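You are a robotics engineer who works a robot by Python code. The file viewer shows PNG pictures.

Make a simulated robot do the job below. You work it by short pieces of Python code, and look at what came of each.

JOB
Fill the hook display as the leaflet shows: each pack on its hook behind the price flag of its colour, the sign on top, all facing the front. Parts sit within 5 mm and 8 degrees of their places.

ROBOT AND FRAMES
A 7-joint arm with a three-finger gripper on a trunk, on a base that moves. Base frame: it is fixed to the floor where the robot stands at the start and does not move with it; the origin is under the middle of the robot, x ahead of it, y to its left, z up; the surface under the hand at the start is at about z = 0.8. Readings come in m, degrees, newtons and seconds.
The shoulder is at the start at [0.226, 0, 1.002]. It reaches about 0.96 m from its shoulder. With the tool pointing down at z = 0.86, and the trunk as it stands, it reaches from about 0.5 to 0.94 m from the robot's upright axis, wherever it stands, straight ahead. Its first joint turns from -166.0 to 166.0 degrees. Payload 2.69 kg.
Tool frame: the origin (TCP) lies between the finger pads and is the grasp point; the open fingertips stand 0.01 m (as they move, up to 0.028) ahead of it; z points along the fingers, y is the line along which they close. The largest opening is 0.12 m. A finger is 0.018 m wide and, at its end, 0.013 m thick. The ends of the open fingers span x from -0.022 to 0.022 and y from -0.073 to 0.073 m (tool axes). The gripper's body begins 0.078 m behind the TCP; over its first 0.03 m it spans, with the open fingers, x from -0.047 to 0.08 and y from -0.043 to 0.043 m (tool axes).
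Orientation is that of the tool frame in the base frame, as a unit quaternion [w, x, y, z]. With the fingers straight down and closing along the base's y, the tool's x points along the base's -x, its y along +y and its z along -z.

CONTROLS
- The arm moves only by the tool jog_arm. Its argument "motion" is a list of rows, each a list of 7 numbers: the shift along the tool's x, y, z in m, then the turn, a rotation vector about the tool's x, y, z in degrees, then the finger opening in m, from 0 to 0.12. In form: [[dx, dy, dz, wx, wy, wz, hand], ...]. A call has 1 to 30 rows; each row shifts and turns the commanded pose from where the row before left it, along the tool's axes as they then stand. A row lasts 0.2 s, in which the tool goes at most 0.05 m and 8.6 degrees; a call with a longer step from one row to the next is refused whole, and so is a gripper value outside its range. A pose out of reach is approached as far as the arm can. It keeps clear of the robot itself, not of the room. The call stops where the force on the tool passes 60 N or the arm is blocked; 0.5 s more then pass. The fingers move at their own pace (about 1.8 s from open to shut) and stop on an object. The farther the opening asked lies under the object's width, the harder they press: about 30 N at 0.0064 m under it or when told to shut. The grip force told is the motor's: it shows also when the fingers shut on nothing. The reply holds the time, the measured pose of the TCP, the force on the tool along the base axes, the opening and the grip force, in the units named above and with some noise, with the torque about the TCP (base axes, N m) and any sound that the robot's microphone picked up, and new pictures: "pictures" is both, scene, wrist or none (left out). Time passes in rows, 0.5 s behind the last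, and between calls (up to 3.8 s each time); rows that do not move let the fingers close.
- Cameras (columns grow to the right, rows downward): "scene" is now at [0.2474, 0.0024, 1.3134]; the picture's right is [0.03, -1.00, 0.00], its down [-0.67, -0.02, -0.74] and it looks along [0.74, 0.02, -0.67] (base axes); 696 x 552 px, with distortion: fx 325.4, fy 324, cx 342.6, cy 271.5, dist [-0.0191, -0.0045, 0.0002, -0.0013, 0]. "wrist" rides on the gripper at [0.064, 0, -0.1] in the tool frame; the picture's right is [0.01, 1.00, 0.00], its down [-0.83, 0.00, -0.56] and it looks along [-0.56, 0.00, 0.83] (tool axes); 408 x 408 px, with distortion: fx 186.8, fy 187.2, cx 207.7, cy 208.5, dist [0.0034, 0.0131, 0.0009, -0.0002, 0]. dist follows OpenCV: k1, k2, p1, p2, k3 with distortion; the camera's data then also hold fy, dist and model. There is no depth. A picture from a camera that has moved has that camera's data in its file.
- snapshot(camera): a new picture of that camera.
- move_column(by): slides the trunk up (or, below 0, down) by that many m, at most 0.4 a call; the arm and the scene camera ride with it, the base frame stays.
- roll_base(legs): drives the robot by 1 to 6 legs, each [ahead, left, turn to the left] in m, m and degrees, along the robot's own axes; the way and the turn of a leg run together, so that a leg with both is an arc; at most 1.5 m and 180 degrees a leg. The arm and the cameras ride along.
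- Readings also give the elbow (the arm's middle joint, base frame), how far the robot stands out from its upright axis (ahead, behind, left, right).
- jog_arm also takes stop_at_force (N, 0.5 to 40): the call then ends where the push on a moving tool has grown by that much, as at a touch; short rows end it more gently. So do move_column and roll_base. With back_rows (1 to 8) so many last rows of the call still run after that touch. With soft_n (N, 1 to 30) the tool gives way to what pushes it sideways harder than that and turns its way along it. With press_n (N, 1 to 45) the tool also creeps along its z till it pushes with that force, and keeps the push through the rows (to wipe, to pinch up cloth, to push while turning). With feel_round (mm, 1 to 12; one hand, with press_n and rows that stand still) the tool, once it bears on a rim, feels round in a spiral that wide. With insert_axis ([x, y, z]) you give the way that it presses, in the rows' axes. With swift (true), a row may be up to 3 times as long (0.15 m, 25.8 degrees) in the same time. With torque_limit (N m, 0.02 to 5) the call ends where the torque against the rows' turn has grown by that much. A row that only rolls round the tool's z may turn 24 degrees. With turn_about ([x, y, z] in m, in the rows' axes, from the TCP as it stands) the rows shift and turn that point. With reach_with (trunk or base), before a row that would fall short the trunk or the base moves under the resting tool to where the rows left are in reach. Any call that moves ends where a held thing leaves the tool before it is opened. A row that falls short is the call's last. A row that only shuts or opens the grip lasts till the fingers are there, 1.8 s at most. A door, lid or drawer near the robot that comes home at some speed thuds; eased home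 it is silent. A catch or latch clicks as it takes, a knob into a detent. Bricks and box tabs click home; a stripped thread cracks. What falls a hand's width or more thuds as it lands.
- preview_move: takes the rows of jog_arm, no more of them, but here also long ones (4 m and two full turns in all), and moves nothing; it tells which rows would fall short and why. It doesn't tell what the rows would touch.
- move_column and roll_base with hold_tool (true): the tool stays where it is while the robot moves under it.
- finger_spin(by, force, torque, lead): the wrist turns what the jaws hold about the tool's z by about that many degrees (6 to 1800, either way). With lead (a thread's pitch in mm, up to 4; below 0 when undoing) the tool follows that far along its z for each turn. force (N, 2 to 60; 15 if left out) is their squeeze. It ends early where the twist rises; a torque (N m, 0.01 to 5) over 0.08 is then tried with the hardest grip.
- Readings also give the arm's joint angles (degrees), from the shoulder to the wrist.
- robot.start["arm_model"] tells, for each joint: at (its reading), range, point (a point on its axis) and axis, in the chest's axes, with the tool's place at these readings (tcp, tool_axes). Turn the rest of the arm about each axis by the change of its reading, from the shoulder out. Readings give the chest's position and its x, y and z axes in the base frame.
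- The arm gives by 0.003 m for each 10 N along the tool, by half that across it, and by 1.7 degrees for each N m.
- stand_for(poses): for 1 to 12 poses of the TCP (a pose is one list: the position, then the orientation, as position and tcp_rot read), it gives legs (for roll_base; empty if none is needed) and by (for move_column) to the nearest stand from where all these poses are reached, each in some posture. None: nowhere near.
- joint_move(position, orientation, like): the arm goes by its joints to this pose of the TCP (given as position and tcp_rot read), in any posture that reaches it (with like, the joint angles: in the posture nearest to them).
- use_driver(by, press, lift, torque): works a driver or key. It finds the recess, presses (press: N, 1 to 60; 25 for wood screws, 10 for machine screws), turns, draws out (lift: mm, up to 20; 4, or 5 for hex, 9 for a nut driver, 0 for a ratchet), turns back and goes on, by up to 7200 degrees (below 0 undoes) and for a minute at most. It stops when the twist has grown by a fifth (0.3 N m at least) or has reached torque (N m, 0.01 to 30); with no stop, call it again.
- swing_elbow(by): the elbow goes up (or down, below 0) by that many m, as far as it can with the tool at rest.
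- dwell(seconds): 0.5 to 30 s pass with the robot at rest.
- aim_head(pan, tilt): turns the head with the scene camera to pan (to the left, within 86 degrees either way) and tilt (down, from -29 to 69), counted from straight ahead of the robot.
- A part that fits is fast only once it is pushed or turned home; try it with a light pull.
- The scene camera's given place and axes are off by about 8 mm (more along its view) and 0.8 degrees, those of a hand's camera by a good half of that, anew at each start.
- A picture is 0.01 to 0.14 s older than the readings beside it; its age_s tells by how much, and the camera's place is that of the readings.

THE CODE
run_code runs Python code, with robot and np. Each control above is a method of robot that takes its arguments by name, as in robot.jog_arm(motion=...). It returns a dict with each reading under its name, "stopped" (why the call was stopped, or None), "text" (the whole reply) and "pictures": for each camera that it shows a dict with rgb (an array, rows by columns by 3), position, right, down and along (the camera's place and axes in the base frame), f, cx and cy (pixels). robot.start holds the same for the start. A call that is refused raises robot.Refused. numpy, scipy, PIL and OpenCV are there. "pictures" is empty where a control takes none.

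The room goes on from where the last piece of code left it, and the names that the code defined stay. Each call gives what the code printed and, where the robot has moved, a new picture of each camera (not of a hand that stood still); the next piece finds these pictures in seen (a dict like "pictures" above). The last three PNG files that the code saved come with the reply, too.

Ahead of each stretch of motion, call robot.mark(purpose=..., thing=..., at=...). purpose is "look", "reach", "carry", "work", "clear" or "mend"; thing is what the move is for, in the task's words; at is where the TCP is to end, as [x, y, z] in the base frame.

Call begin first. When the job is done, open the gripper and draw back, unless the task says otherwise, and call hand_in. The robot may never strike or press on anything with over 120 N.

Request:
begin()

```text
The code runs in /workdir/runs/start0.
t: 0.0
position: [0.5719, 0.0557, 0.9999]
tcp_rot: [0.0, 0.0, 1.0, 0.0]
wrist_force: [0.2, 0.0, -0.5]
moment: [0.0, 0.01, 0.0]
gripper_width: 0.1202
finger_force: 0.1
joint angles: [-76.1, 110.2, 61.9, 120.1, 57.9, 102.1, 127.4]
elbow: [0.3376, 0.3164, 1.1414]
trunk travel left (down, up): [-0.579, 0.034]
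robot x, y, heading: [0.0005, 0.0004, -0.1]
stands out: [0.622, 0.306, 0.388, 0.306]
chest position: [0.1263, 0.0001, 1.0024]
chest axes: [[1.0, 0.0, 0.0], [0.0, 1.0, 0.0], [0.0, 0.0, 1.0]]
head pan, tilt: [1.5, 42.0]
at 0 s; pictures: scene, wrist
```

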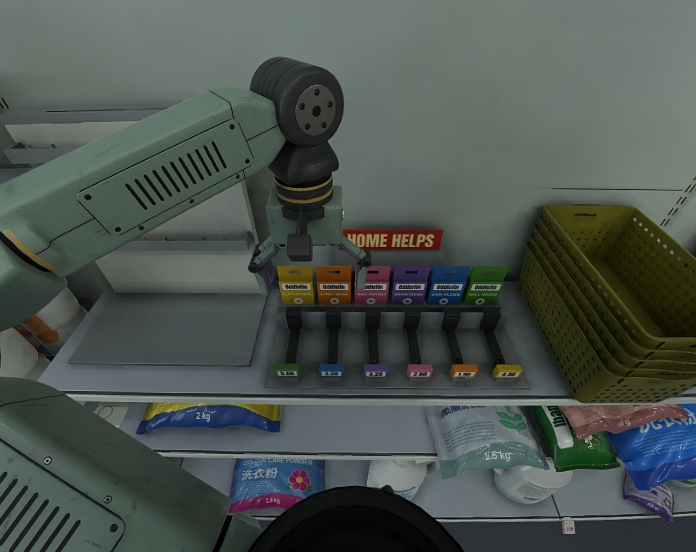

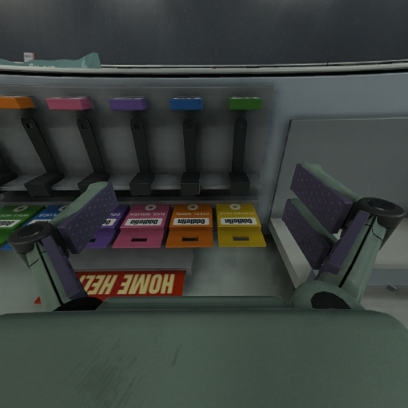

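```python
from PIL import Image
import cv2
print(robot.start.keys())
for k,v in robot.start.items():
    if k not in ('pictures',): print(k, v)
for c,p in robot.start['pictures'].items():
    print(c, {k:v for k,v in p.items() if k!='rgb'})
def crop(p, box, s, name, gain=1.0):
    im = p['rgb'] if isinstance(p,dict) else p
    x0,y0,x1,y1 = box
    c = im[y0:y1,x0:x1].astype(np.float32)*gain
    c = cv2.resize(c,None,fx=s,fy=s,interpolation=cv2.INTER_CUBIC)
    Image.fromarray(np.clip(c,0,255).astype(np.uint8)).save(name)
S0=robot.start['pictures']['scene']; W0=robot.start['pictures']['wrist']
crop(S0,(240,200,560,410),4,'a.png',1.6)
crop(S0,(0,80,300,400),4,'b.png',1.6)
crop(W0,(0,0,408,408),3,'c.png',1.6)
```

```text
dict_keys(['stopped', 'text', 't', 'position', 'tcp_rot', 'wrist_force', 'moment', 'gripper_width', 'finger_force', 'joint angles', 'elbow', 'trunk travel left (down, up)', 'robot x, y, heading', 'stands out', 'chest position', 'chest axes', 'head pan, tilt', 'pictures', 'arm_model'])
stopped None
text t: 0.0
position: [0.5719, 0.0557, 0.9999]
tcp_rot: [0.0, 0.0, 1.0, 0.0]
wrist_force: [0.2, 0.0, -0.5]
moment: [0.0, 0.01, 0.0]
gripper_width: 0.1202
finger_force: 0.1
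joint angles: [-76.1, 110.2, 61.9, 120.1, 57.9, 102.1, 127.4]
elbow: [0.3376, 0.3164, 1.1414]
trunk travel left (down, up): [-0.579, 0.034]
robot x, y, heading: [0.0005, 0.0004, -0.1]
stands out: [0.622, 0.306, 0.388, 0.306]
chest position: [0.1263, 0.0001, 1.0024]
chest axes: [[1.0, 0.0, 0.0], [0.0, 1.0, 0.0], [0.0, 0.0, 1.0]]
head pan, tilt: [1.5, 42.0]
t 0.0
position [0.5719, 0.0557, 0.9999]
tcp_rot [0.0, 0.0, 1.0, 0.0]
wrist_force [0.2, 0.0, -0.5]
moment [0.0, 0.01, 0.0]
gripper_width 0.1202
finger_force 0.1
joint angles [-76.1, 110.2, 61.9, 120.1, 57.9, 102.1, 127.4]
elbow [0.3376, 0.3164, 1.1414]
trunk travel left (down, up) [-0.579, 0.034]
robot x, y, heading [0.0005, 0.0004, -0.1]
stands out [0.622, 0.306, 0.388, 0.306]
chest position [0.1263, 0.0001, 1.0024]
chest axes [[1.0, 0.0, 0.0], [0.0, 1.0, 0.0], [0.0, 0.0, 1.0]]
head pan, tilt [1.5, 42.0]
arm_model {'at': [-76.09, 110.16, 61.93, 120.09, 57.92, 102.06, 127.39], 'range': [[-164.0, 164.0], [-66.0, 124.0], [-147.0, 147.0], [2.0, 147.0], [-164.0, 164.0], [-115.0, 115.0], [-172.0, 172.0]], 'point': [[0.1, 0.0, 0.1], [0.1, 0.0, 0.0], [0.1244, 0.0984, 0.0372], [0.2101, 0.315, 0.1396], [0.2999, 0.2468, 0.1821], [0.4453, 0.0567, 0.2334], [0.4454, 0.0567, 0.1634]], 'axis': [[0.0, 0.0, -1.0], [0.9707, -0.2405, 0.0], [0.2257, 0.9112, 0.3446], [0.5299, 0.182, -0.8283], [0.5941, -0.7766, 0.2095], [0.7942, 0.6077, 0.0003], [0.0006, -0.0002, -1.0]], 'slides': [False, False, False, False, False, False, False], 'tcp': [0.4455, 0.0566, -0.002], 'tool_axes': [[-1.0, -0.0004, -0.0006], [-0.0004, 1.0, -0.0002], [0.0006, -0.0002, -1.0]]}
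scene {'position': array([0.2474, 0.0024, 1.3134]), 'right': array([ 0.0259, -0.9997,  0.    ]), 'down': array([-0.6684, -0.0173, -0.7436]), 'along': array([ 0.7433,  0.0193, -0.6686]), 'f': 325.4, 'cx': 342.6, 'cy': 271.5, 'fy': 324.0, 'dist': array([-0.0191, -0.0045,  0.0002, -0.0013,  0.    ]), 'model': 'radial', 'age_s': 0.028}
wrist {'position': array([0.5062, 0.0565, 1.0984]), 'right': array([-0.005,  1.   ,  0.   ]), 'down': array([0.8301, 0.0042, 0.5577]), 'along': array([ 0.5577,  0.0028, -0.8301]), 'f': 186.8, 'cx': 207.7, 'cy': 208.5, 'fy': 187.2, 'dist': array([ 0.0034,  0.0131,  0.0009, -0.0002,  0.    ]), 'model': 'radial', 'age_s': 0.038}
at 0 s; pictures: a.png, b.png, c.png
```

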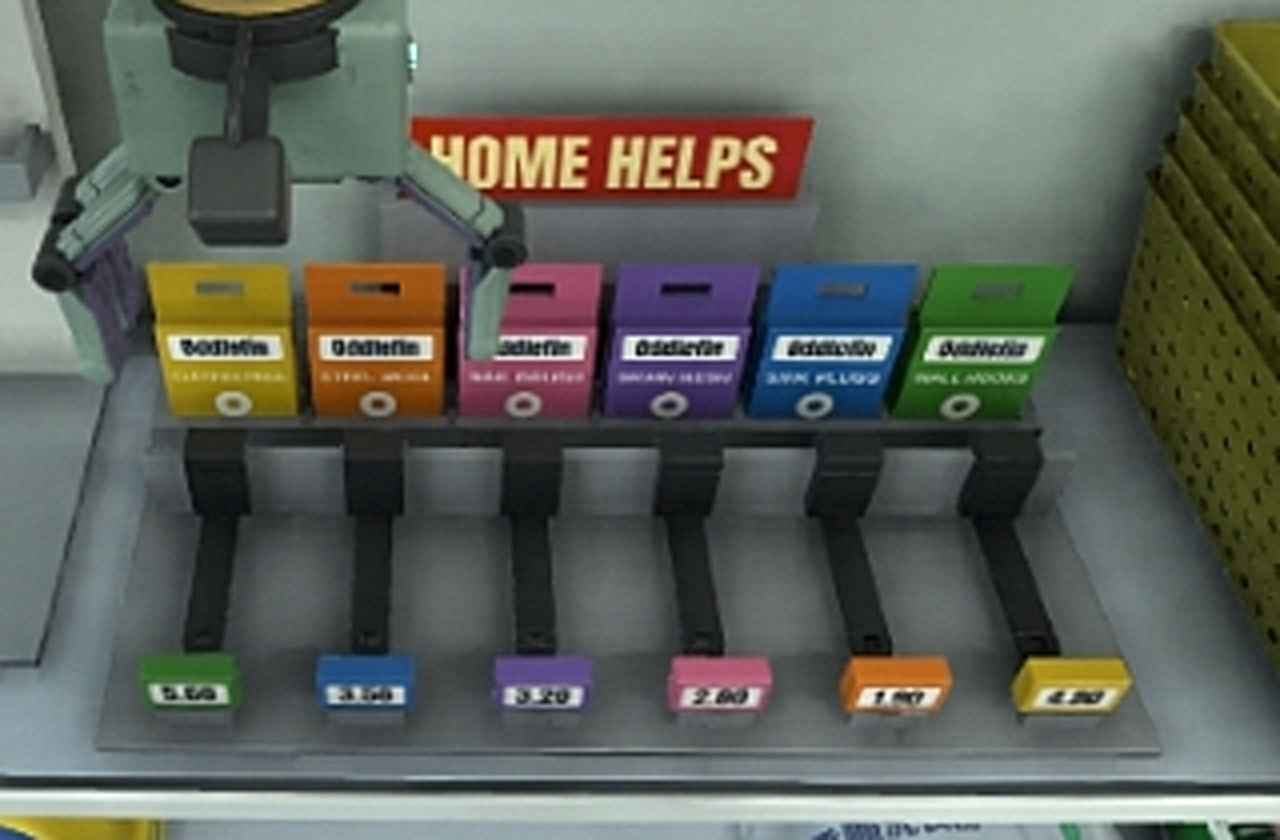

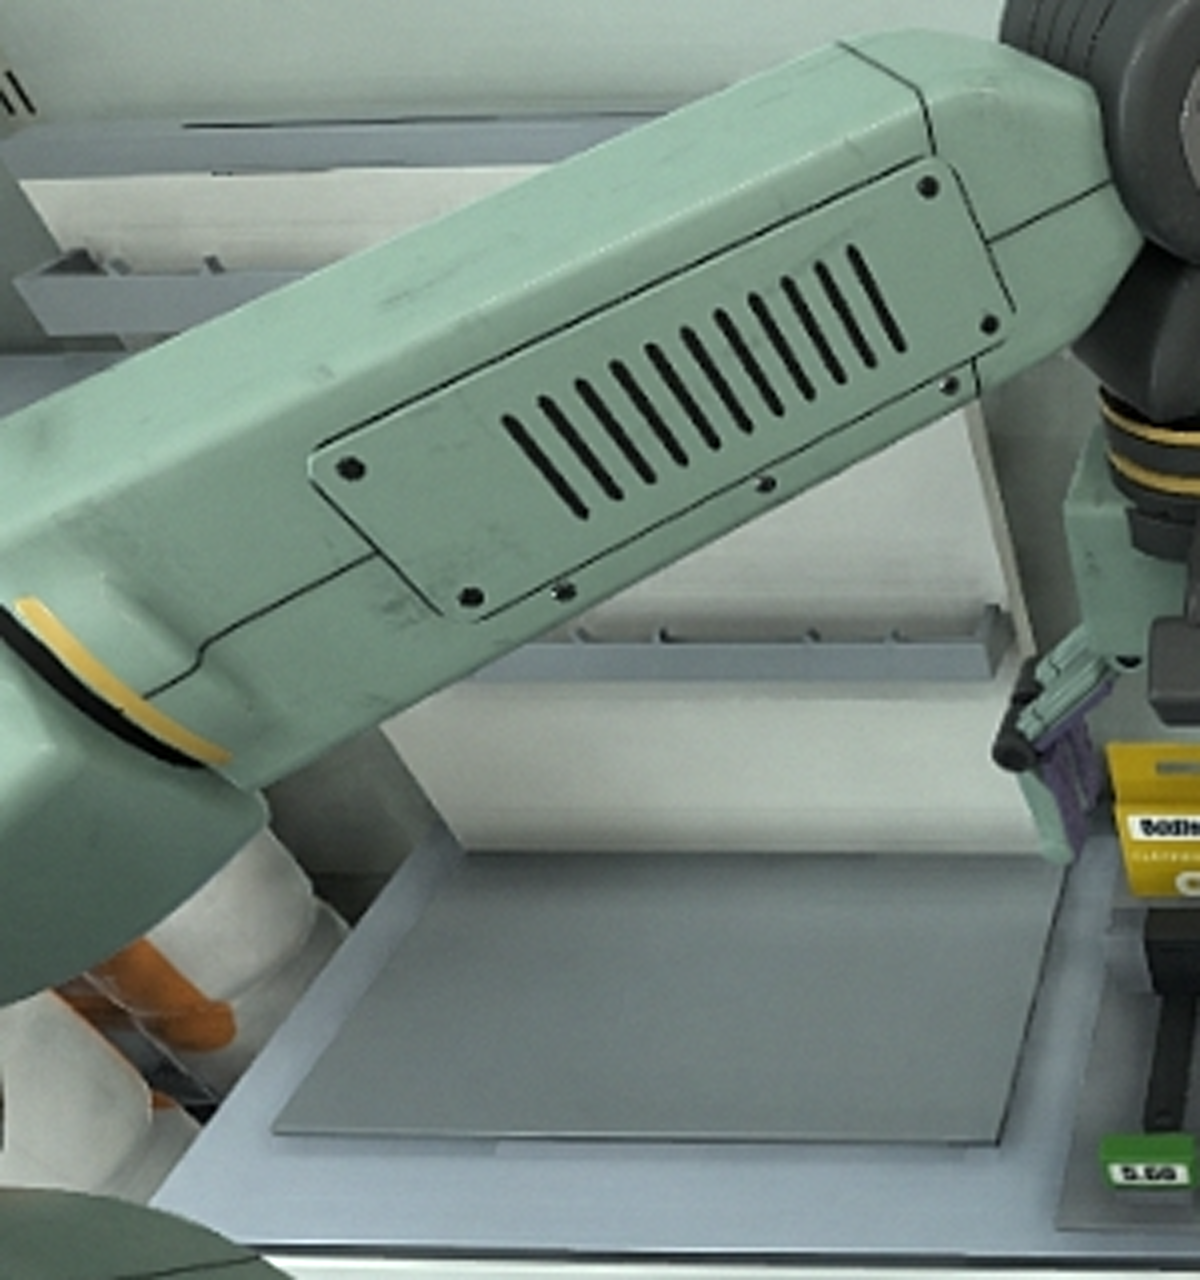

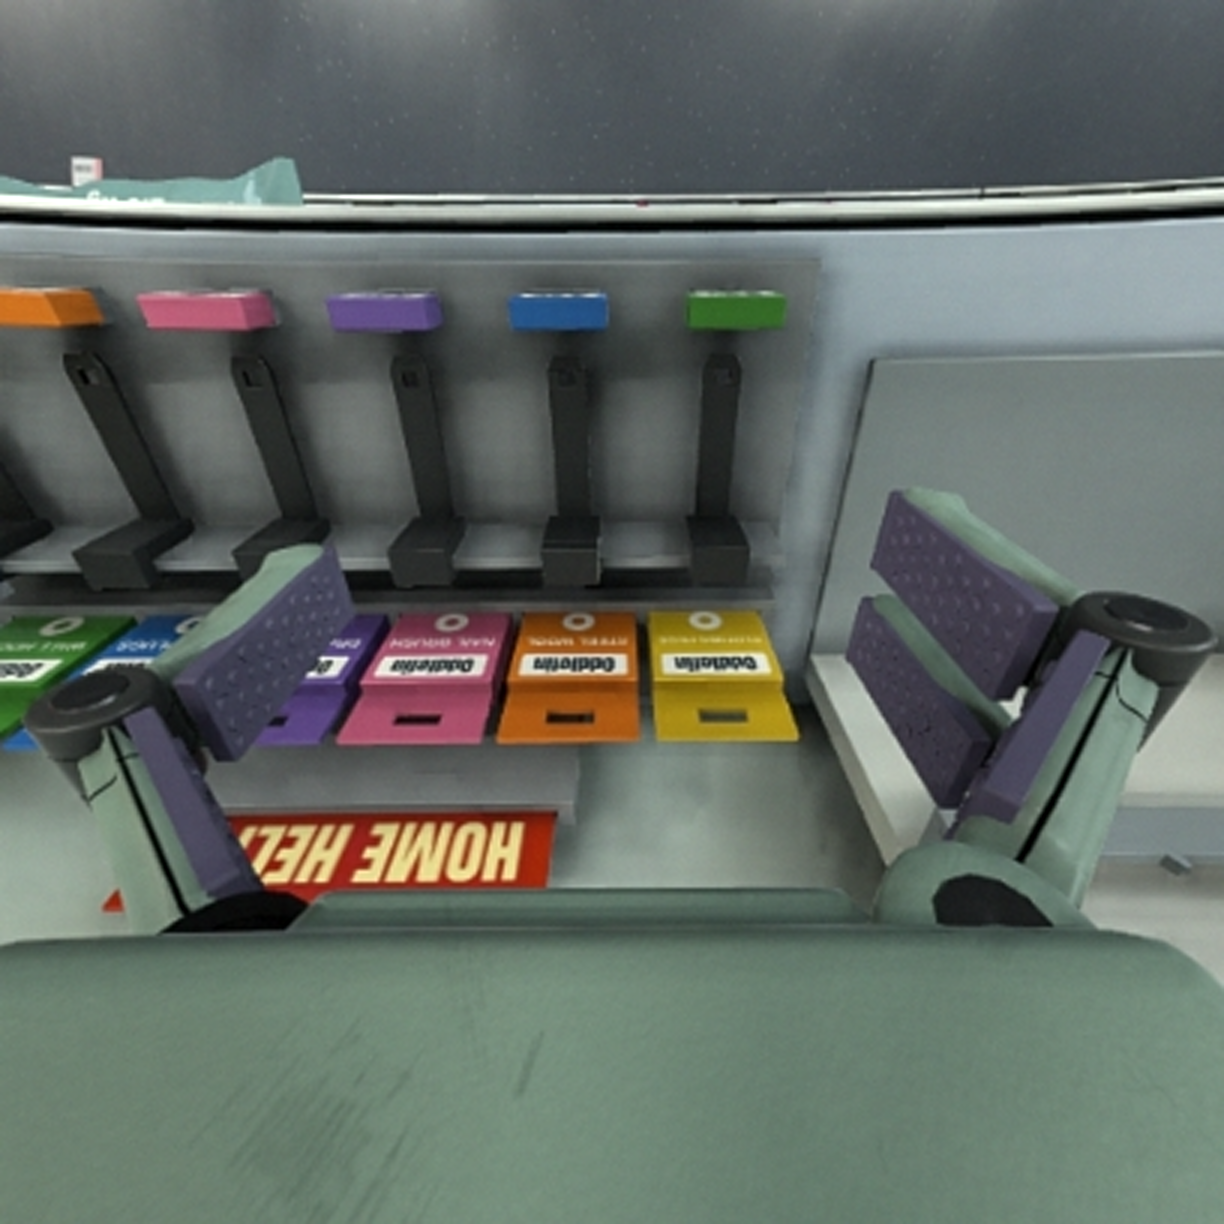

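```python
robot.mark(purpose="look", thing="the leaflet and the hook display", at=[0.5719,0.0557,0.9999])
r=robot.aim_head(pan=35, tilt=25)
S1=r['pictures']['scene']; crop(S1,(0,0,696,552),2,'a.png',1.5)
print(r['text'])
```

```text
t: 1.4
position: [0.5719, 0.0557, 0.9999]
tcp_rot: [0.0, 0.0, 1.0, 0.0]
wrist_force: [-0.2, -0.6, 0.1]
moment: [0.02, 0.02, 0.01]
gripper_width: 0.1202
finger_force: 0.1
joint angles: [-76.1, 110.2, 61.9, 120.1, 57.9, 102.1, 127.4]
elbow: [0.3376, 0.3164, 1.1414]
trunk travel left (down, up): [-0.579, 0.034]
robot x, y, heading: [0.0005, 0.0004, -0.1]
stands out: [0.622, 0.306, 0.388, 0.306]
chest position: [0.1263, 0.0001, 1.0024]
chest axes: [[1.0, 0.0, 0.0], [0.0, 1.0, 0.0], [0.0, 0.0, 1.0]]
head pan, tilt: [34.9, 24.9]
at 1 s; pictures: scene, wrist, a.png
```

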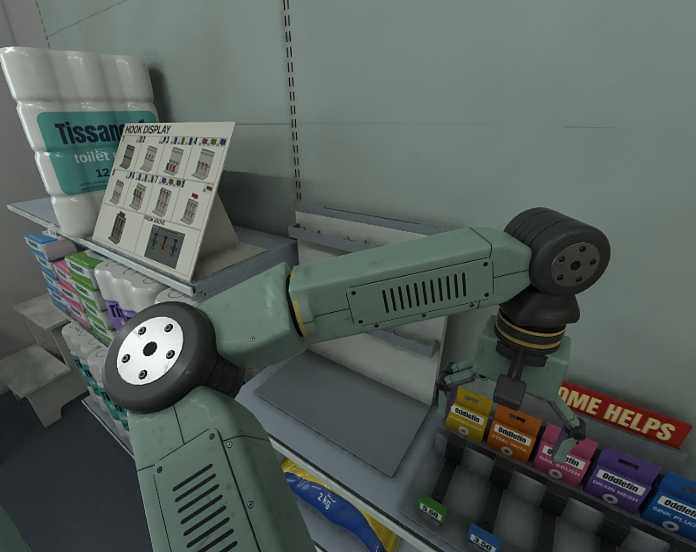

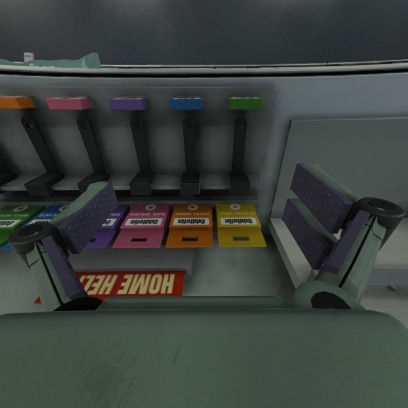

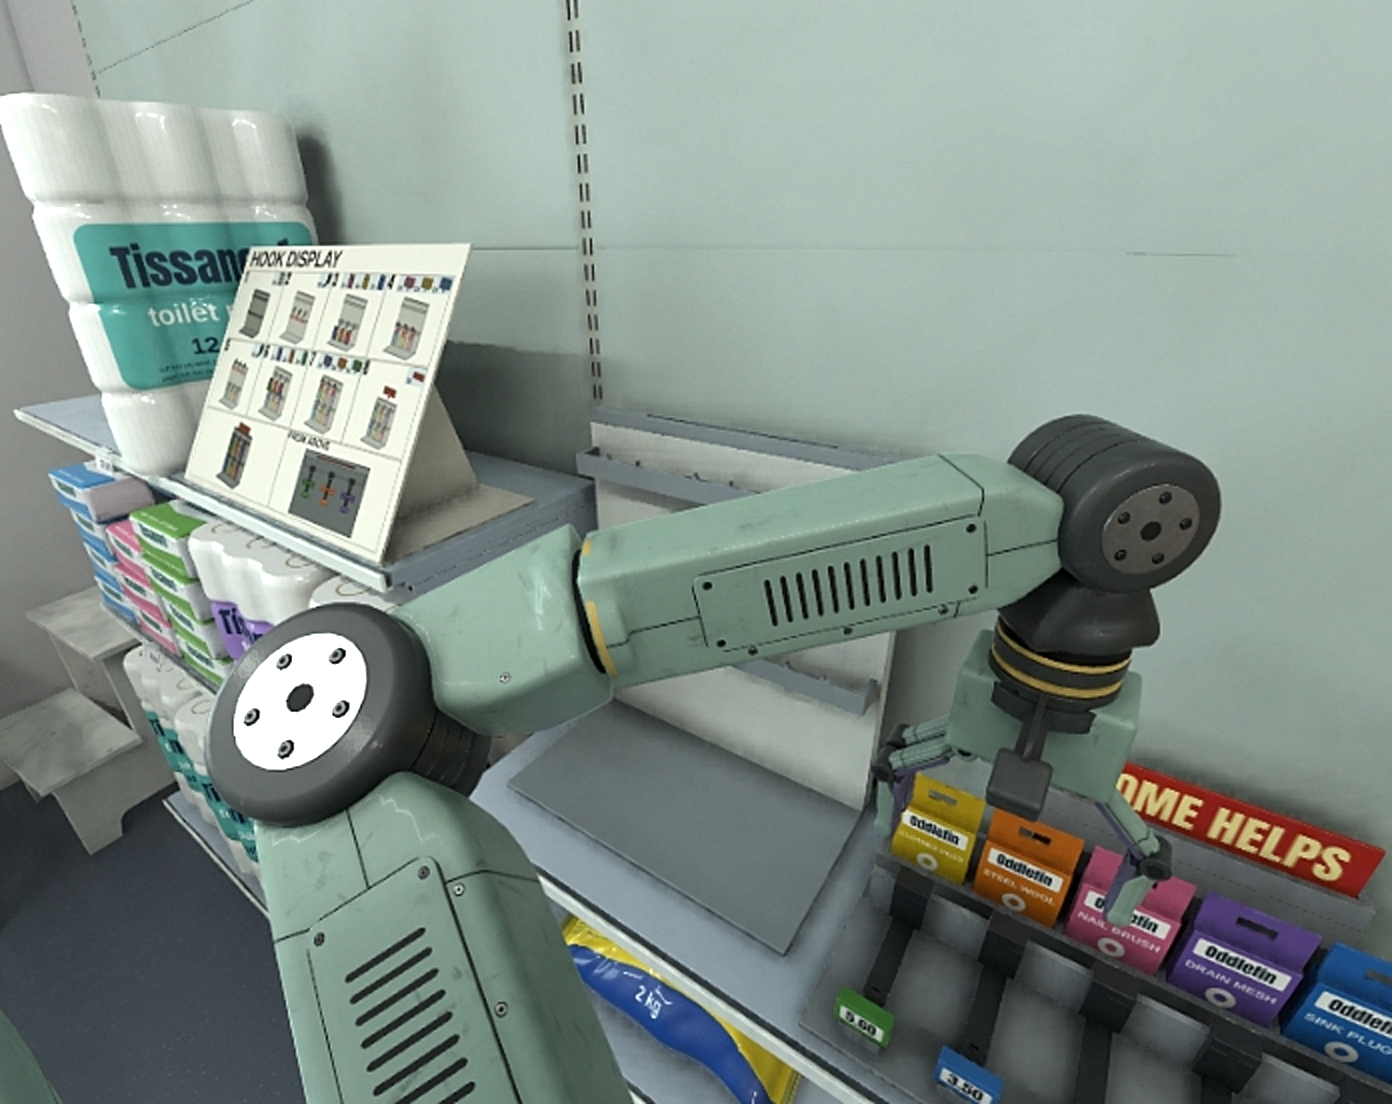

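```python
ims=[robot.snapshot(camera='scene')['pictures']['scene']['rgb'].astype(np.float32) for i in range(8)]
avg=np.mean(ims,0)
src=np.float32([[124,123],[236,121.5],[190,282],[91,238]])
dst=np.float32([[0,0],[1200,0],[1200,1100],[0,1100]])
H=cv2.getPerspectiveTransform(src,dst)
o=cv2.warpPerspective(avg,H,(1200,1100),flags=cv2.INTER_CUBIC)
Image.fromarray(np.clip(o*1.5,0,255).astype(np.uint8)).save('a.png')
print({k:v for k,v in S1.items() if k!='rgb'})
print(np.std(ims,0).mean())
```

```text
{'position': array([0.2393, 0.0583, 1.3423]), 'right': array([ 0.5728, -0.8197,  0.    ]), 'down': array([-0.3452, -0.2412, -0.907 ]), 'along': array([ 0.7434,  0.5196, -0.4211]), 'f': 325.4, 'cx': 342.6, 'cy': 271.5, 'fy': 324.0, 'dist': array([-0.0191, -0.0045,  0.0002, -0.0013,  0.    ]), 'model': 'radial', 'age_s': 0.049}
0.71727645
at 1 s; pictures: a.png
```

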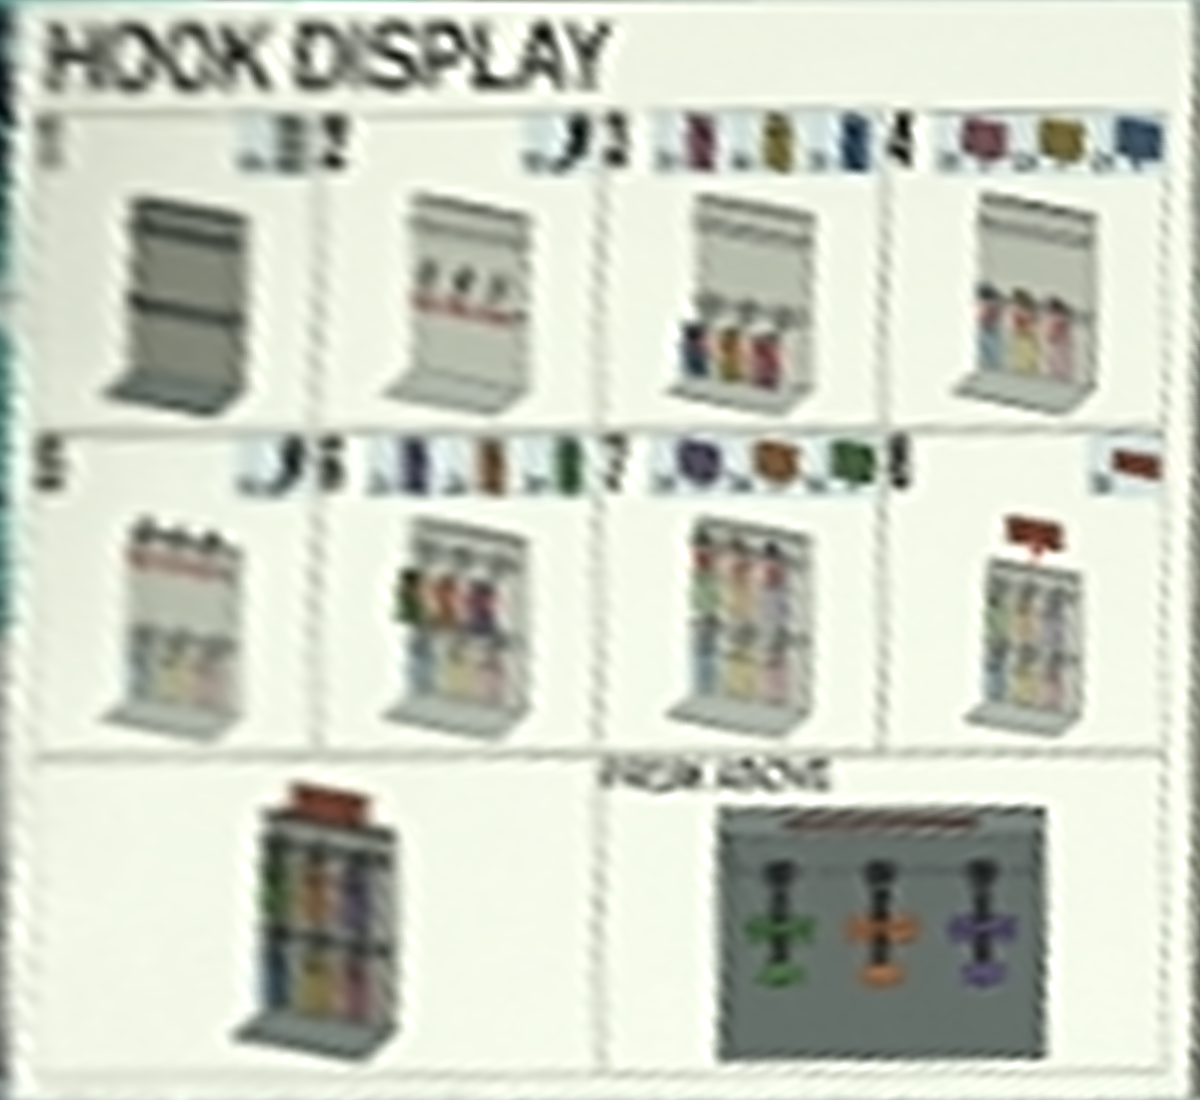

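```python
from scipy.spatial.transform import Rotation as Rot
from scipy.optimize import least_squares
np.set_printoptions(precision=4,suppress=True,linewidth=160)
def K(p): return np.array([[p['f'],0,p['cx']],[0,p['fy'],p['cy']],[0,0,1.]])
def Rc(p):
    R=np.stack([p['right'],p['down'],p['along']],1); u,s,vt=np.linalg.svd(R); return u@vt
def ray(p,uv):
    n=cv2.undistortPoints(np.array([[uv]],float),K(p),np.array(p['dist'],float))[0,0]
    d=Rc(p)@np.array([n[0],n[1],1.]); return np.array(p['position'],float), d/np.linalg.norm(d)
def proj(p,X):
    X=np.atleast_2d(X).astype(float); Xc=(X-p['position'])@Rc(p)
    return cv2.projectPoints(Xc,np.zeros(3),np.zeros(3),K(p),np.array(p['dist'],float))[0][:,0]
def hit(p,uv,ax,val):
    o,d=ray(p,uv); return o+d*(val-o[ax])/d[ax]
def tri(*obs):
    A=np.zeros((3,3));b=np.zeros(3)
    for p,uv in obs:
        o,d=ray(p,uv); M=np.eye(3)-np.outer(d,d); A+=M;b+=M@o
    X=np.linalg.solve(A,b)
    return X,[np.round(proj(p,X)[0]-uv,1) for p,uv in obs]
def cp(box,s,u,v): return (box[0]+(u+.5)/s-.5, box[1]+(v+.5)/s-.5)
a=lambda u,v:(S0,cp((240,200),4,u,v)); b=lambda u,v:(S0,cp((0,80),4,u,v)); c=lambda u,v:(W0,cp((0,0),3,u,v)); d=lambda u,v:(S1,cp((0,0),2,u,v))
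print('plate FR',tri(b(999,1143),c(873,358),d(783,953)))
print('plate BR',tri(b(1066,858),c(810,655),d(866,808)))
print('plate FL',tri(b(273,1133),d(509,782)), hit(*b(273,1133),2,0.803))
print('plate BL', hit(*b(466,852),2,0.803))
print('tray FL',tri(a(97,749),c(820,260),d(801,1026)))
print('yellow top L',tri(a(148,264),c(799,740)))
print('yellow top R',tri(a(289,264),c(656,740)))
print('orange top L',tri(a(305,264),c(640,741)))
print('orange top R',tri(a(445,264),c(497,742)))
print('pink top R',tri(a(602,264),c(337,743)))
print('green flag top back L',tri(a(141,656),c(787,328)))
print('blue flag top back R',tri(a(413,656),c(510,329)))
print('hook1 hole',tri(a(203,640),c(722,376)))
print('hook2 hole',tri(a(370,640),c(566,376)))
print('hook3 hole',tri(a(536,640),c(410,376)))
print('hook1 head top back L',tri(a(186,432),c(749,584)))
print('hook2 head top back R',tri(a(403,432),c(542,586)))
print('sign bottom L',tri(a(398,198),c(556,812)))
print('board top L',tri(b(18,180),d(592,423)))
print('rail top front L',tri(b(14,278),d(577,455)))
print('low rail bottom front R',tri(b(990,678),d(864,716)))
```

```text
plate FR (array([0.549 , 0.1734, 0.8246]), [array([-2.4, -1.2]), array([3.9, 2.4]), array([3.8, 6.7])])
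plate BR (array([0.7102, 0.1727, 0.8361]), [array([-0.8, -1.9]), array([2.9, 3.8]), array([1.2, 6.9])])
plate FL (array([0.6142, 0.5978, 0.7145]), [array([ 0.5, -2.9]), array([-1.3,  2.3])]) [0.554  0.5067 0.803 ]
plate BL [0.7321 0.5142 0.803 ]
tray FL (array([0.5114, 0.1406, 0.8221]), [array([-2.1, -1.1]), array([2.5, 1.4]), array([3.2, 5.2])])
yellow top L (array([0.6507, 0.1206, 0.9582]), [array([1. , 1.4]), array([1.8, 2.2])])
yellow top R (array([0.6427, 0.0651, 0.9665]), [array([-1.7,  1.4]), array([-2.6,  2.3])])
orange top L (array([0.6584, 0.0606, 0.9523]), [array([-1.5,  1.6]), array([-2.2,  2.6])])
orange top R (array([0.689 , 0.0002, 0.9251]), [array([-0.7,  2.4]), array([-1.2,  3.3])])
pink top R (array([ 0.6929, -0.0716,  0.9227]), [array([-0.5,  2.6]), array([-1.2,  3.7])])
green flag top back L (array([0.5309, 0.1181, 0.8577]), [array([-0.3, -0.1]), array([-0.4, -0. ])])
blue flag top back R (array([0.5325, 0.0112, 0.8581]), [array([-1.2,  0.5]), array([-1.7,  0.7])])
hook1 hole (array([0.5512, 0.0984, 0.8384]), [array([-0.3, -0. ]), array([-0.4,  0. ])])
hook2 hole (array([0.5522, 0.0298, 0.8385]), [array([-1.2,  0.4]), array([-1.5,  0.6])])
hook3 hole (array([ 0.5541, -0.0392,  0.8358]), [array([-1.6,  1.1]), array([-2.1,  1.4])])
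hook1 head top back L (array([0.6284, 0.1121, 0.8824]), [array([-0.1, -0. ]), array([-0.2, -0. ])])
hook2 head top back R (array([0.6352, 0.018 , 0.8756]), [array([-0.9,  0.7]), array([-1.1,  0.9])])
sign bottom L (array([0.7523, 0.0223, 0.9129]), [array([0. , 2.2]), array([-0.1,  3. ])])
board top L (array([0.7822, 0.5715, 1.1502]), [array([ 0.2, -2. ]), array([-0.7,  1.2])])
rail top front L (array([0.7561, 0.5732, 1.1186]), [array([ 0.2, -1.6]), array([-0.6,  1. ])])
low rail bottom front R (array([0.7603, 0.2072, 0.9118]), [array([ 0.3, -1.2]), array([-0.7,  1.1])])
at 1 s; pictures: none, as the robot has not moved
```

```python
AM=robot.start['arm_model']
Pj=np.array(AM['point']);Aj=np.array(AM['axis']);Aj/=np.linalg.norm(Aj,axis=1)[:,None];q0=np.array(AM['at']);rng=np.array(AM['range'])
def fk(q,chest=np.array([0.1263,0,1.0024])):
    R=np.eye(3);t=np.zeros(3);pts=[]
    for i in range(7):
        pts.append(R@Pj[i]+t+chest)
        Ri=Rot.from_rotvec(Aj[i]*np.radians(q[i]-q0[i])).as_matrix()
        t=t+R@(Pj[i]-Ri@Pj[i]);R=R@Ri
    return R@np.array(AM['tcp'])+t+chest, R@np.array(AM['tool_axes']).T, np.array(pts)
def q2R(q): return Rot.from_quat([q[1],q[2],q[3],q[0]]).as_matrix()
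def R2q(R):
    x,y,z,w=Rot.from_matrix(R).as_quat(); return [float(w),float(x),float(y),float(z)]
RD=np.diag([-1.,1,-1])
def ori(tilt=0,roll=0,yaw=0,side=0):
    # tilt: fingers lean to +x ; roll about tool z ; yaw about base z
    return Rot.from_euler('z',yaw,degrees=True).as_matrix()@Rot.from_euler('x',side,degrees=True).as_matrix()@Rot.from_euler('y',-tilt,degrees=True).as_matrix()@RD@Rot.from_euler('z',roll,degrees=True).as_matrix()
print(np.linalg.norm(Pj[3]-Pj[1]),np.linalg.norm(Pj[5]-Pj[3]),np.linalg.norm(Pj[5]-Pj[1]))
q=q0.copy();q[3]=147;print(np.linalg.norm(fk(q)[2][5]-fk(q)[2][1]))
print(ori(30))
for nm,uv in [('shelf corner',(390,578)),('leaf BR',(380,564)),('leaf BL',(183,477))]:
    print(nm,hit(*d(*uv),0,0.49),hit(*d(*uv),0,0.51))
poses=[[0.62,0.1,0.88]+R2q(ori(25)),[0.62,-0.25,0.88]+R2q(ori(25)),[0.70,0.24,0.97]+R2q(ori(25)),[0.70,0.44,1.18]+R2q(ori(25)),
 [0.69,-0.25,0.94]+R2q(ori(0,90)),[0.67,0.44,1.15]+R2q(ori(0,90)),[0.53,0.03,0.87]+R2q(ori(0,90)),[0.76,0.34,1.26]+R2q(ori(0,90)),[0.76,-0.08,0.96]+R2q(ori(0,90))]
print(robot.stand_for(poses=poses))
```

```text
0.361711445768585 0.36171310454557765 0.4206216114276583
0.27212622858546515
[[-0.866  0.     0.5  ]
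 [ 0.     1.     0.   ]
 [-0.5    0.    -0.866]]
shelf corner [0.49   0.5337 1.0887] [0.51   0.5716 1.0685]
leaf BR [0.49   0.5448 1.0986] [0.51   0.5836 1.0791]
leaf BL [0.49   0.9524 1.0956] [0.51   1.0237 1.0759]
{'stopped': None, 'text': 'legs: None\nby: None', 'legs': None, 'by': None, 'pictures': {}}
at 1 s; pictures: scene, wrist
```

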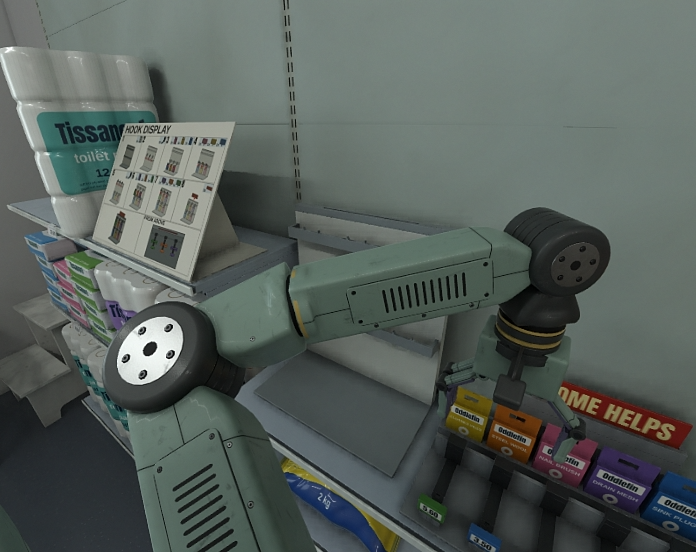

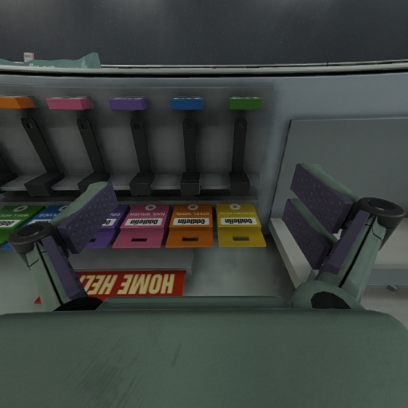

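```python
def avgsnap(cam,n=6):
    ps=[robot.snapshot(camera=cam)['pictures'][cam] for i in range(n)]
    p=dict(ps[-1]); p['rgb']=np.mean([x['rgb'].astype(np.float32) for x in ps],0)
    for k in ('position','right','down','along'): p[k]=np.mean([x[k] for x in ps],0)
    return p
r=robot.snapshot(camera='wrist'); print(r['text'], r.keys())
W0a=avgsnap('wrist',8); S1=avgsnap('scene',8)
print({k:v for k,v in W0a.items() if k!='rgb'})
T0=np.array(robot.start['position'])
print((W0['position']-T0)@RD, RD.T@Rc(W0))
tips=np.array([[0.022,0.06,0.01],[0.004,0.06,0.01],[-0.004,0.06,0.01],[-0.022,0.06,0.01],[0.009,-0.06,0.01],[-0.009,-0.06,0.01]])
print((proj(W0,T0+tips@RD.T)+.5)*3)
def crop(p, box, s, name, gain=1.0, gamma=1.0):
    im = p['rgb'] if isinstance(p,dict) else p
    x0,y0,x1,y1 = box
    c = np.clip(im[y0:y1,x0:x1].astype(np.float32)*gain/255,0,1)**gamma*255
    c = cv2.resize(c,None,fx=s,fy=s,interpolation=cv2.INTER_CUBIC)
    c=np.clip(c,0,255).astype(np.uint8)
    if name: Image.fromarray(c).save(name)
    return c
crop(W0a,(0,80,140,210),9,'a.png',2.0,0.7)
crop(S1,(400,410,560,552),8,'b.png',2.0,0.7)
crop(S1,(280,190,460,370),7,'c.png',1.6,0.9)
```

```text
taken dict_keys(['stopped', 'text', 'taken', 'pictures'])
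{'position': array([0.5061, 0.0565, 1.0984]), 'right': array([-0.005,  1.   ,  0.   ]), 'down': array([0.8301, 0.0042, 0.5577]), 'along': array([ 0.5577,  0.0028, -0.8301]), 'f': 186.8, 'cx': 207.7, 'cy': 208.5, 'fy': 187.2, 'dist': array([ 0.0034,  0.0131,  0.0009, -0.0002,  0.    ]), 'model': 'radial', 'age_s': 0.026}
[ 0.0657  0.0008 -0.0985] [[ 0.005  -0.83   -0.5577]
 [ 1.      0.0042  0.0028]
 [ 0.     -0.5577  0.8301]]
[[913.4864 509.4014]
 [889.6667 586.3066]
 [880.3123 616.6278]
 [861.5053 677.7451]
 [342.3466 563.7114]
 [363.5723 632.4255]]
at 1 s; pictures: a.png, b.png, c.png
```

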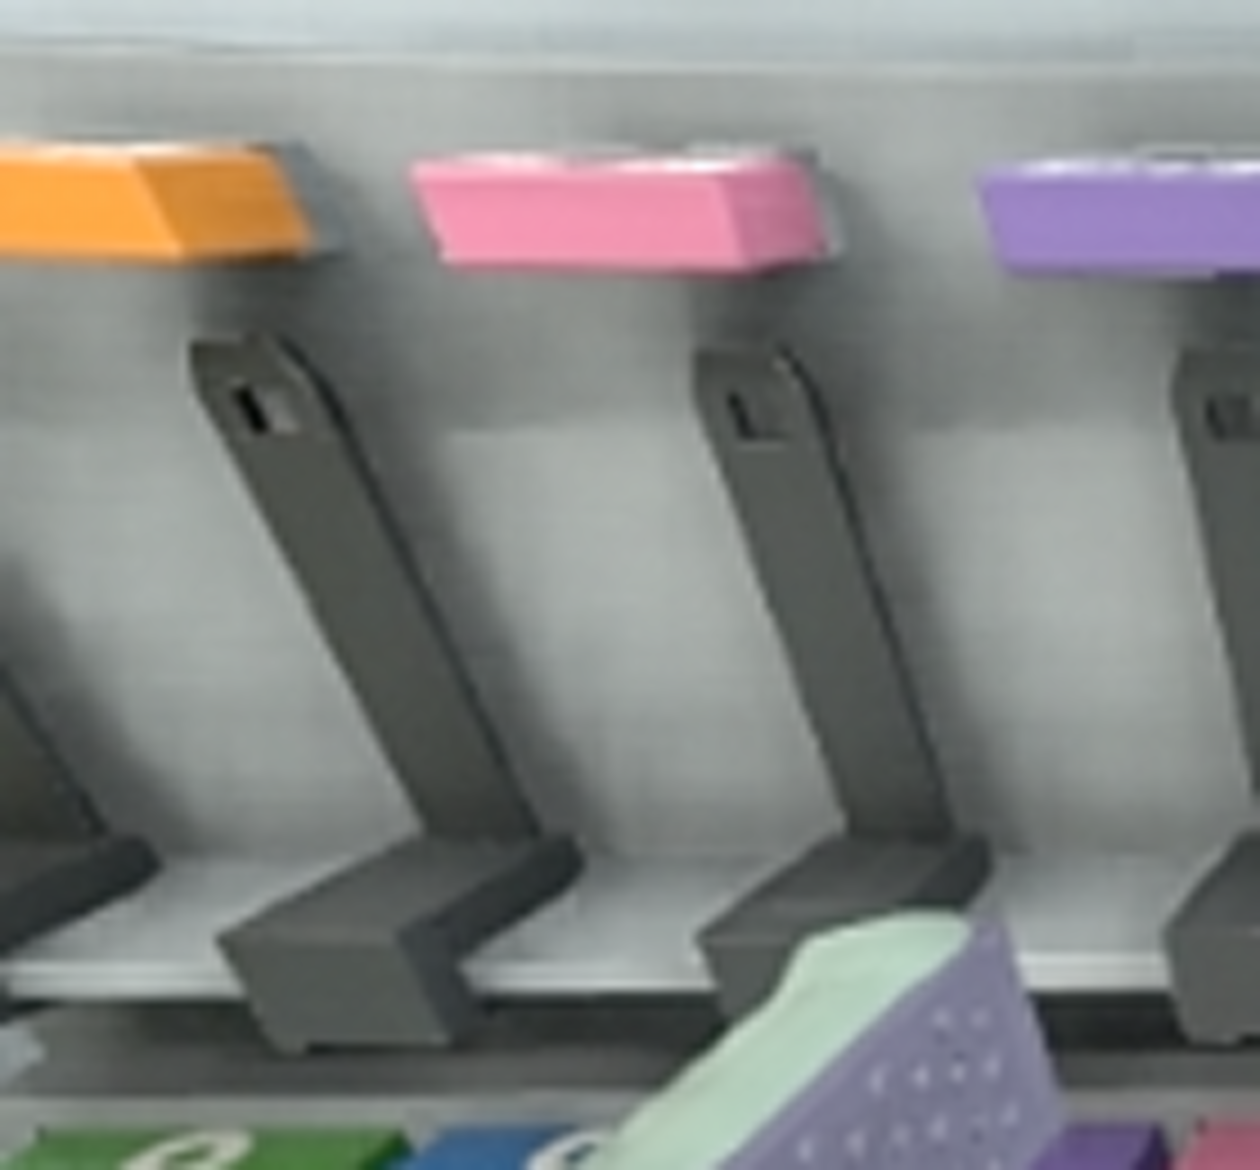

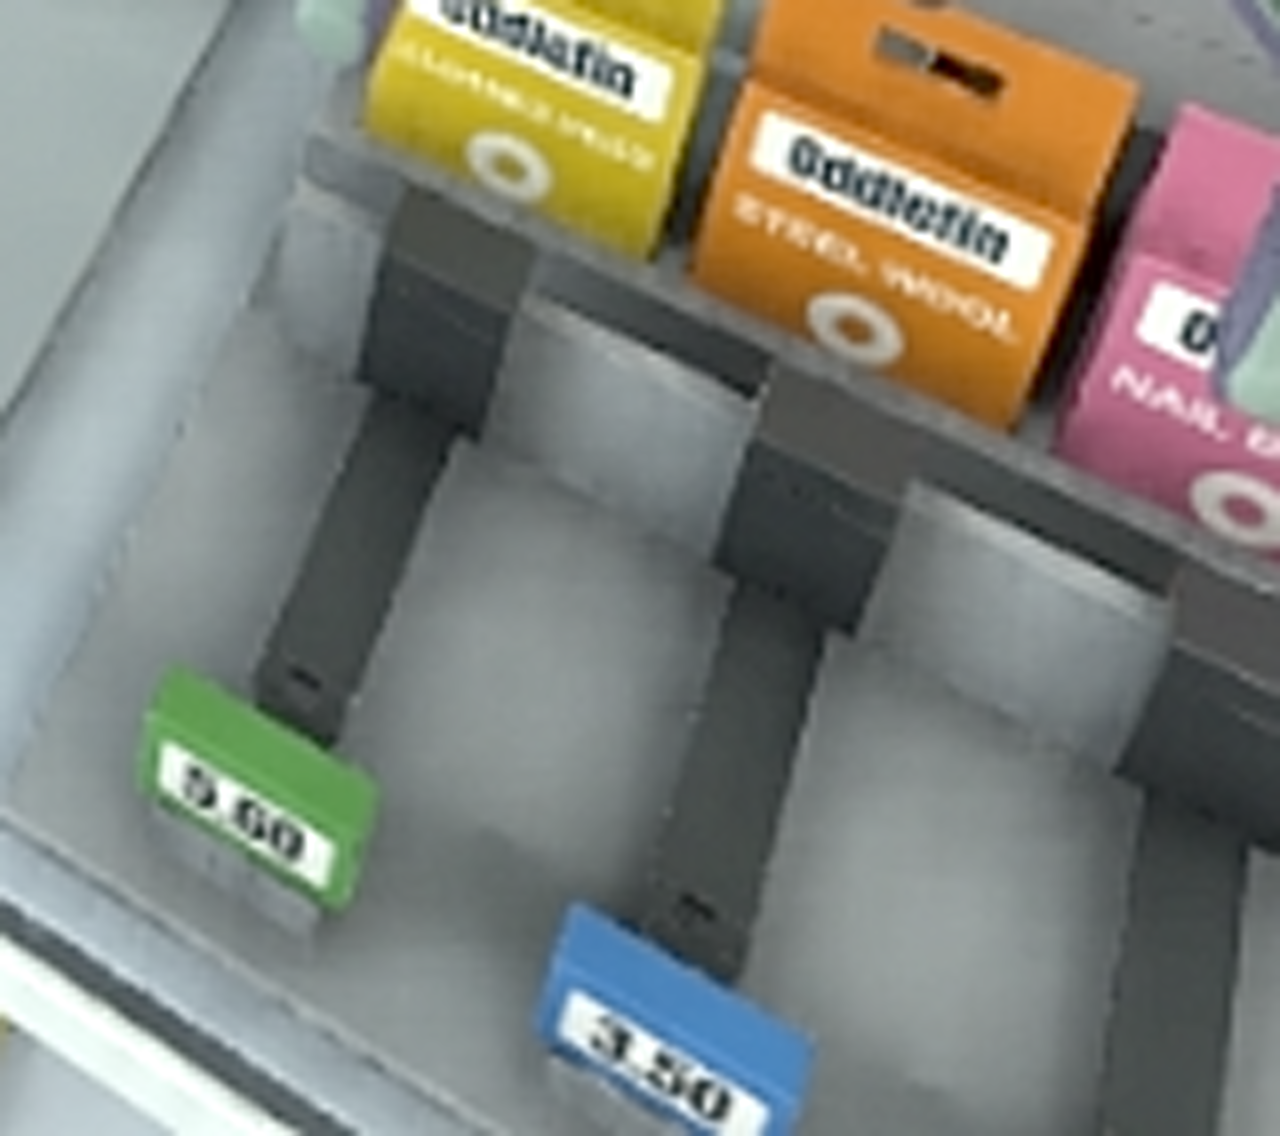

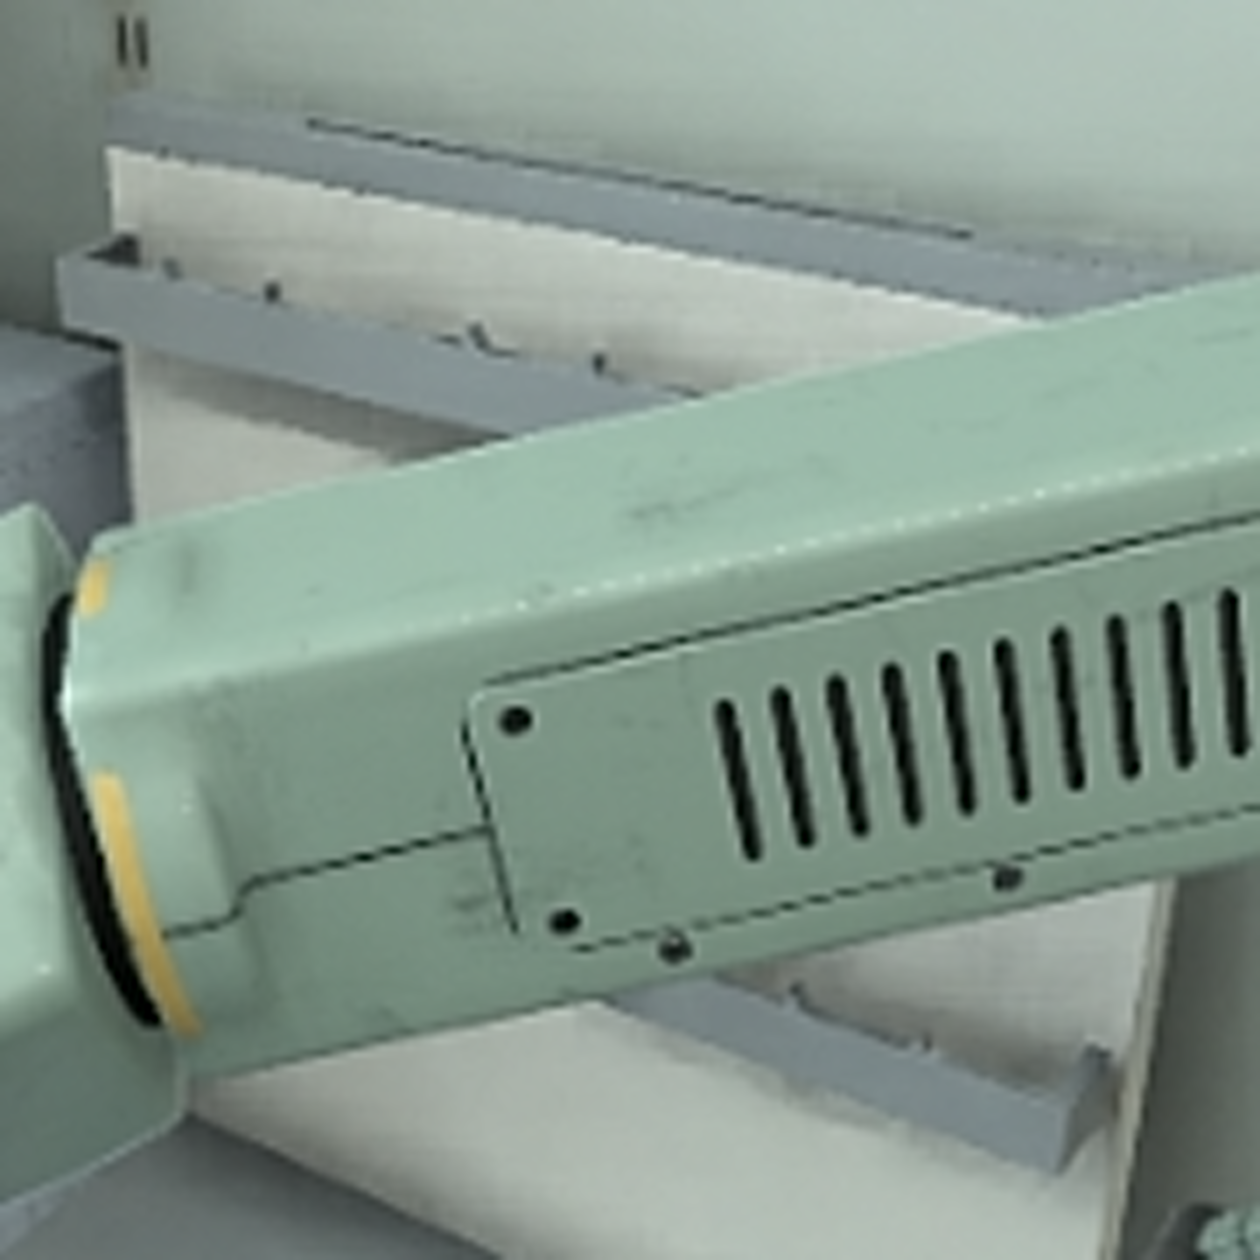

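```python
def rows_to(P0,R0,P1,R1,w,n=1):
    rows=[];rv=Rot.from_matrix(R0.T@R1).as_rotvec()/n;R=R0.copy()
    for i in range(n):
        rows.append(list(R.T@(np.array(P1)-P0)/n)+list(np.degrees(rv))+[w]);R=R@Rot.from_rotvec(rv).as_matrix()
    return rows
print(robot.preview_move(motion=rows_to(T0,RD,[0.6,-0.1,1.0],ori(0,-90),0.05)+rows_to(np.array([0.6,-0.1,1.0]),ori(0,-90),[0.585,-0.25,0.9],ori(30,180),0.05)))
P={'h1':[0.585,0.1,0.85]+R2q(ori(30,180)),'h6':[0.585,-0.25,0.85]+R2q(ori(30,180)),'H3':[0.66,0.23,0.93]+R2q(ori(30,180)),'H4':[0.66,0.44,1.15]+R2q(ori(30,180)),
 'p6':[0.69,-0.25,0.94]+R2q(ori(0,90)),'p6u':[0.69,-0.25,1.05]+R2q(ori(0,90)),'P4':[0.67,0.44,1.14]+R2q(ori(0,90)),'f1':[0.525,0.1,0.865]+R2q(ori(0,90)),'S':[0.75,0.33,1.24]+R2q(ori(0,90,side=35)),'s':[0.76,-0.08,0.96]+R2q(ori(0,90,side=35))}
print(ori(0,90,side=35))
for k in P: print(k,robot.stand_for(poses=[P[k]])['text'].replace('\n',' '))
print(robot.stand_for(poses=list(P.values()))['text'])
```

```text
{'stopped': None, 'text': 'every row is in reach', 'every row is in reach': '', 'pictures': {}}
[[-0.      1.      0.    ]
 [ 0.8192  0.      0.5736]
 [ 0.5736  0.     -0.8192]]
h1 legs: [] by: -0.1
h6 legs: [] by: 0.0
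H3 legs: [] by: 0.0
H4 legs: [[0.075, 0.075, 0.0]] by: 0.0
p6 legs: [] by: 0.0
p6u legs: [[0.075, 0.0, 0.0]] by: 0.0
P4 legs: [[0.075, 0.225, 0.0]] by: 0.0
f1 legs: [] by: 0.0
S legs: [[0.075, 0.15, 0.0]] by: 0.0
s legs: [[0.075, 0.0, 0.0]] by: 0.0
legs: None
by: None
at 1 s; pictures: scene, wrist
```

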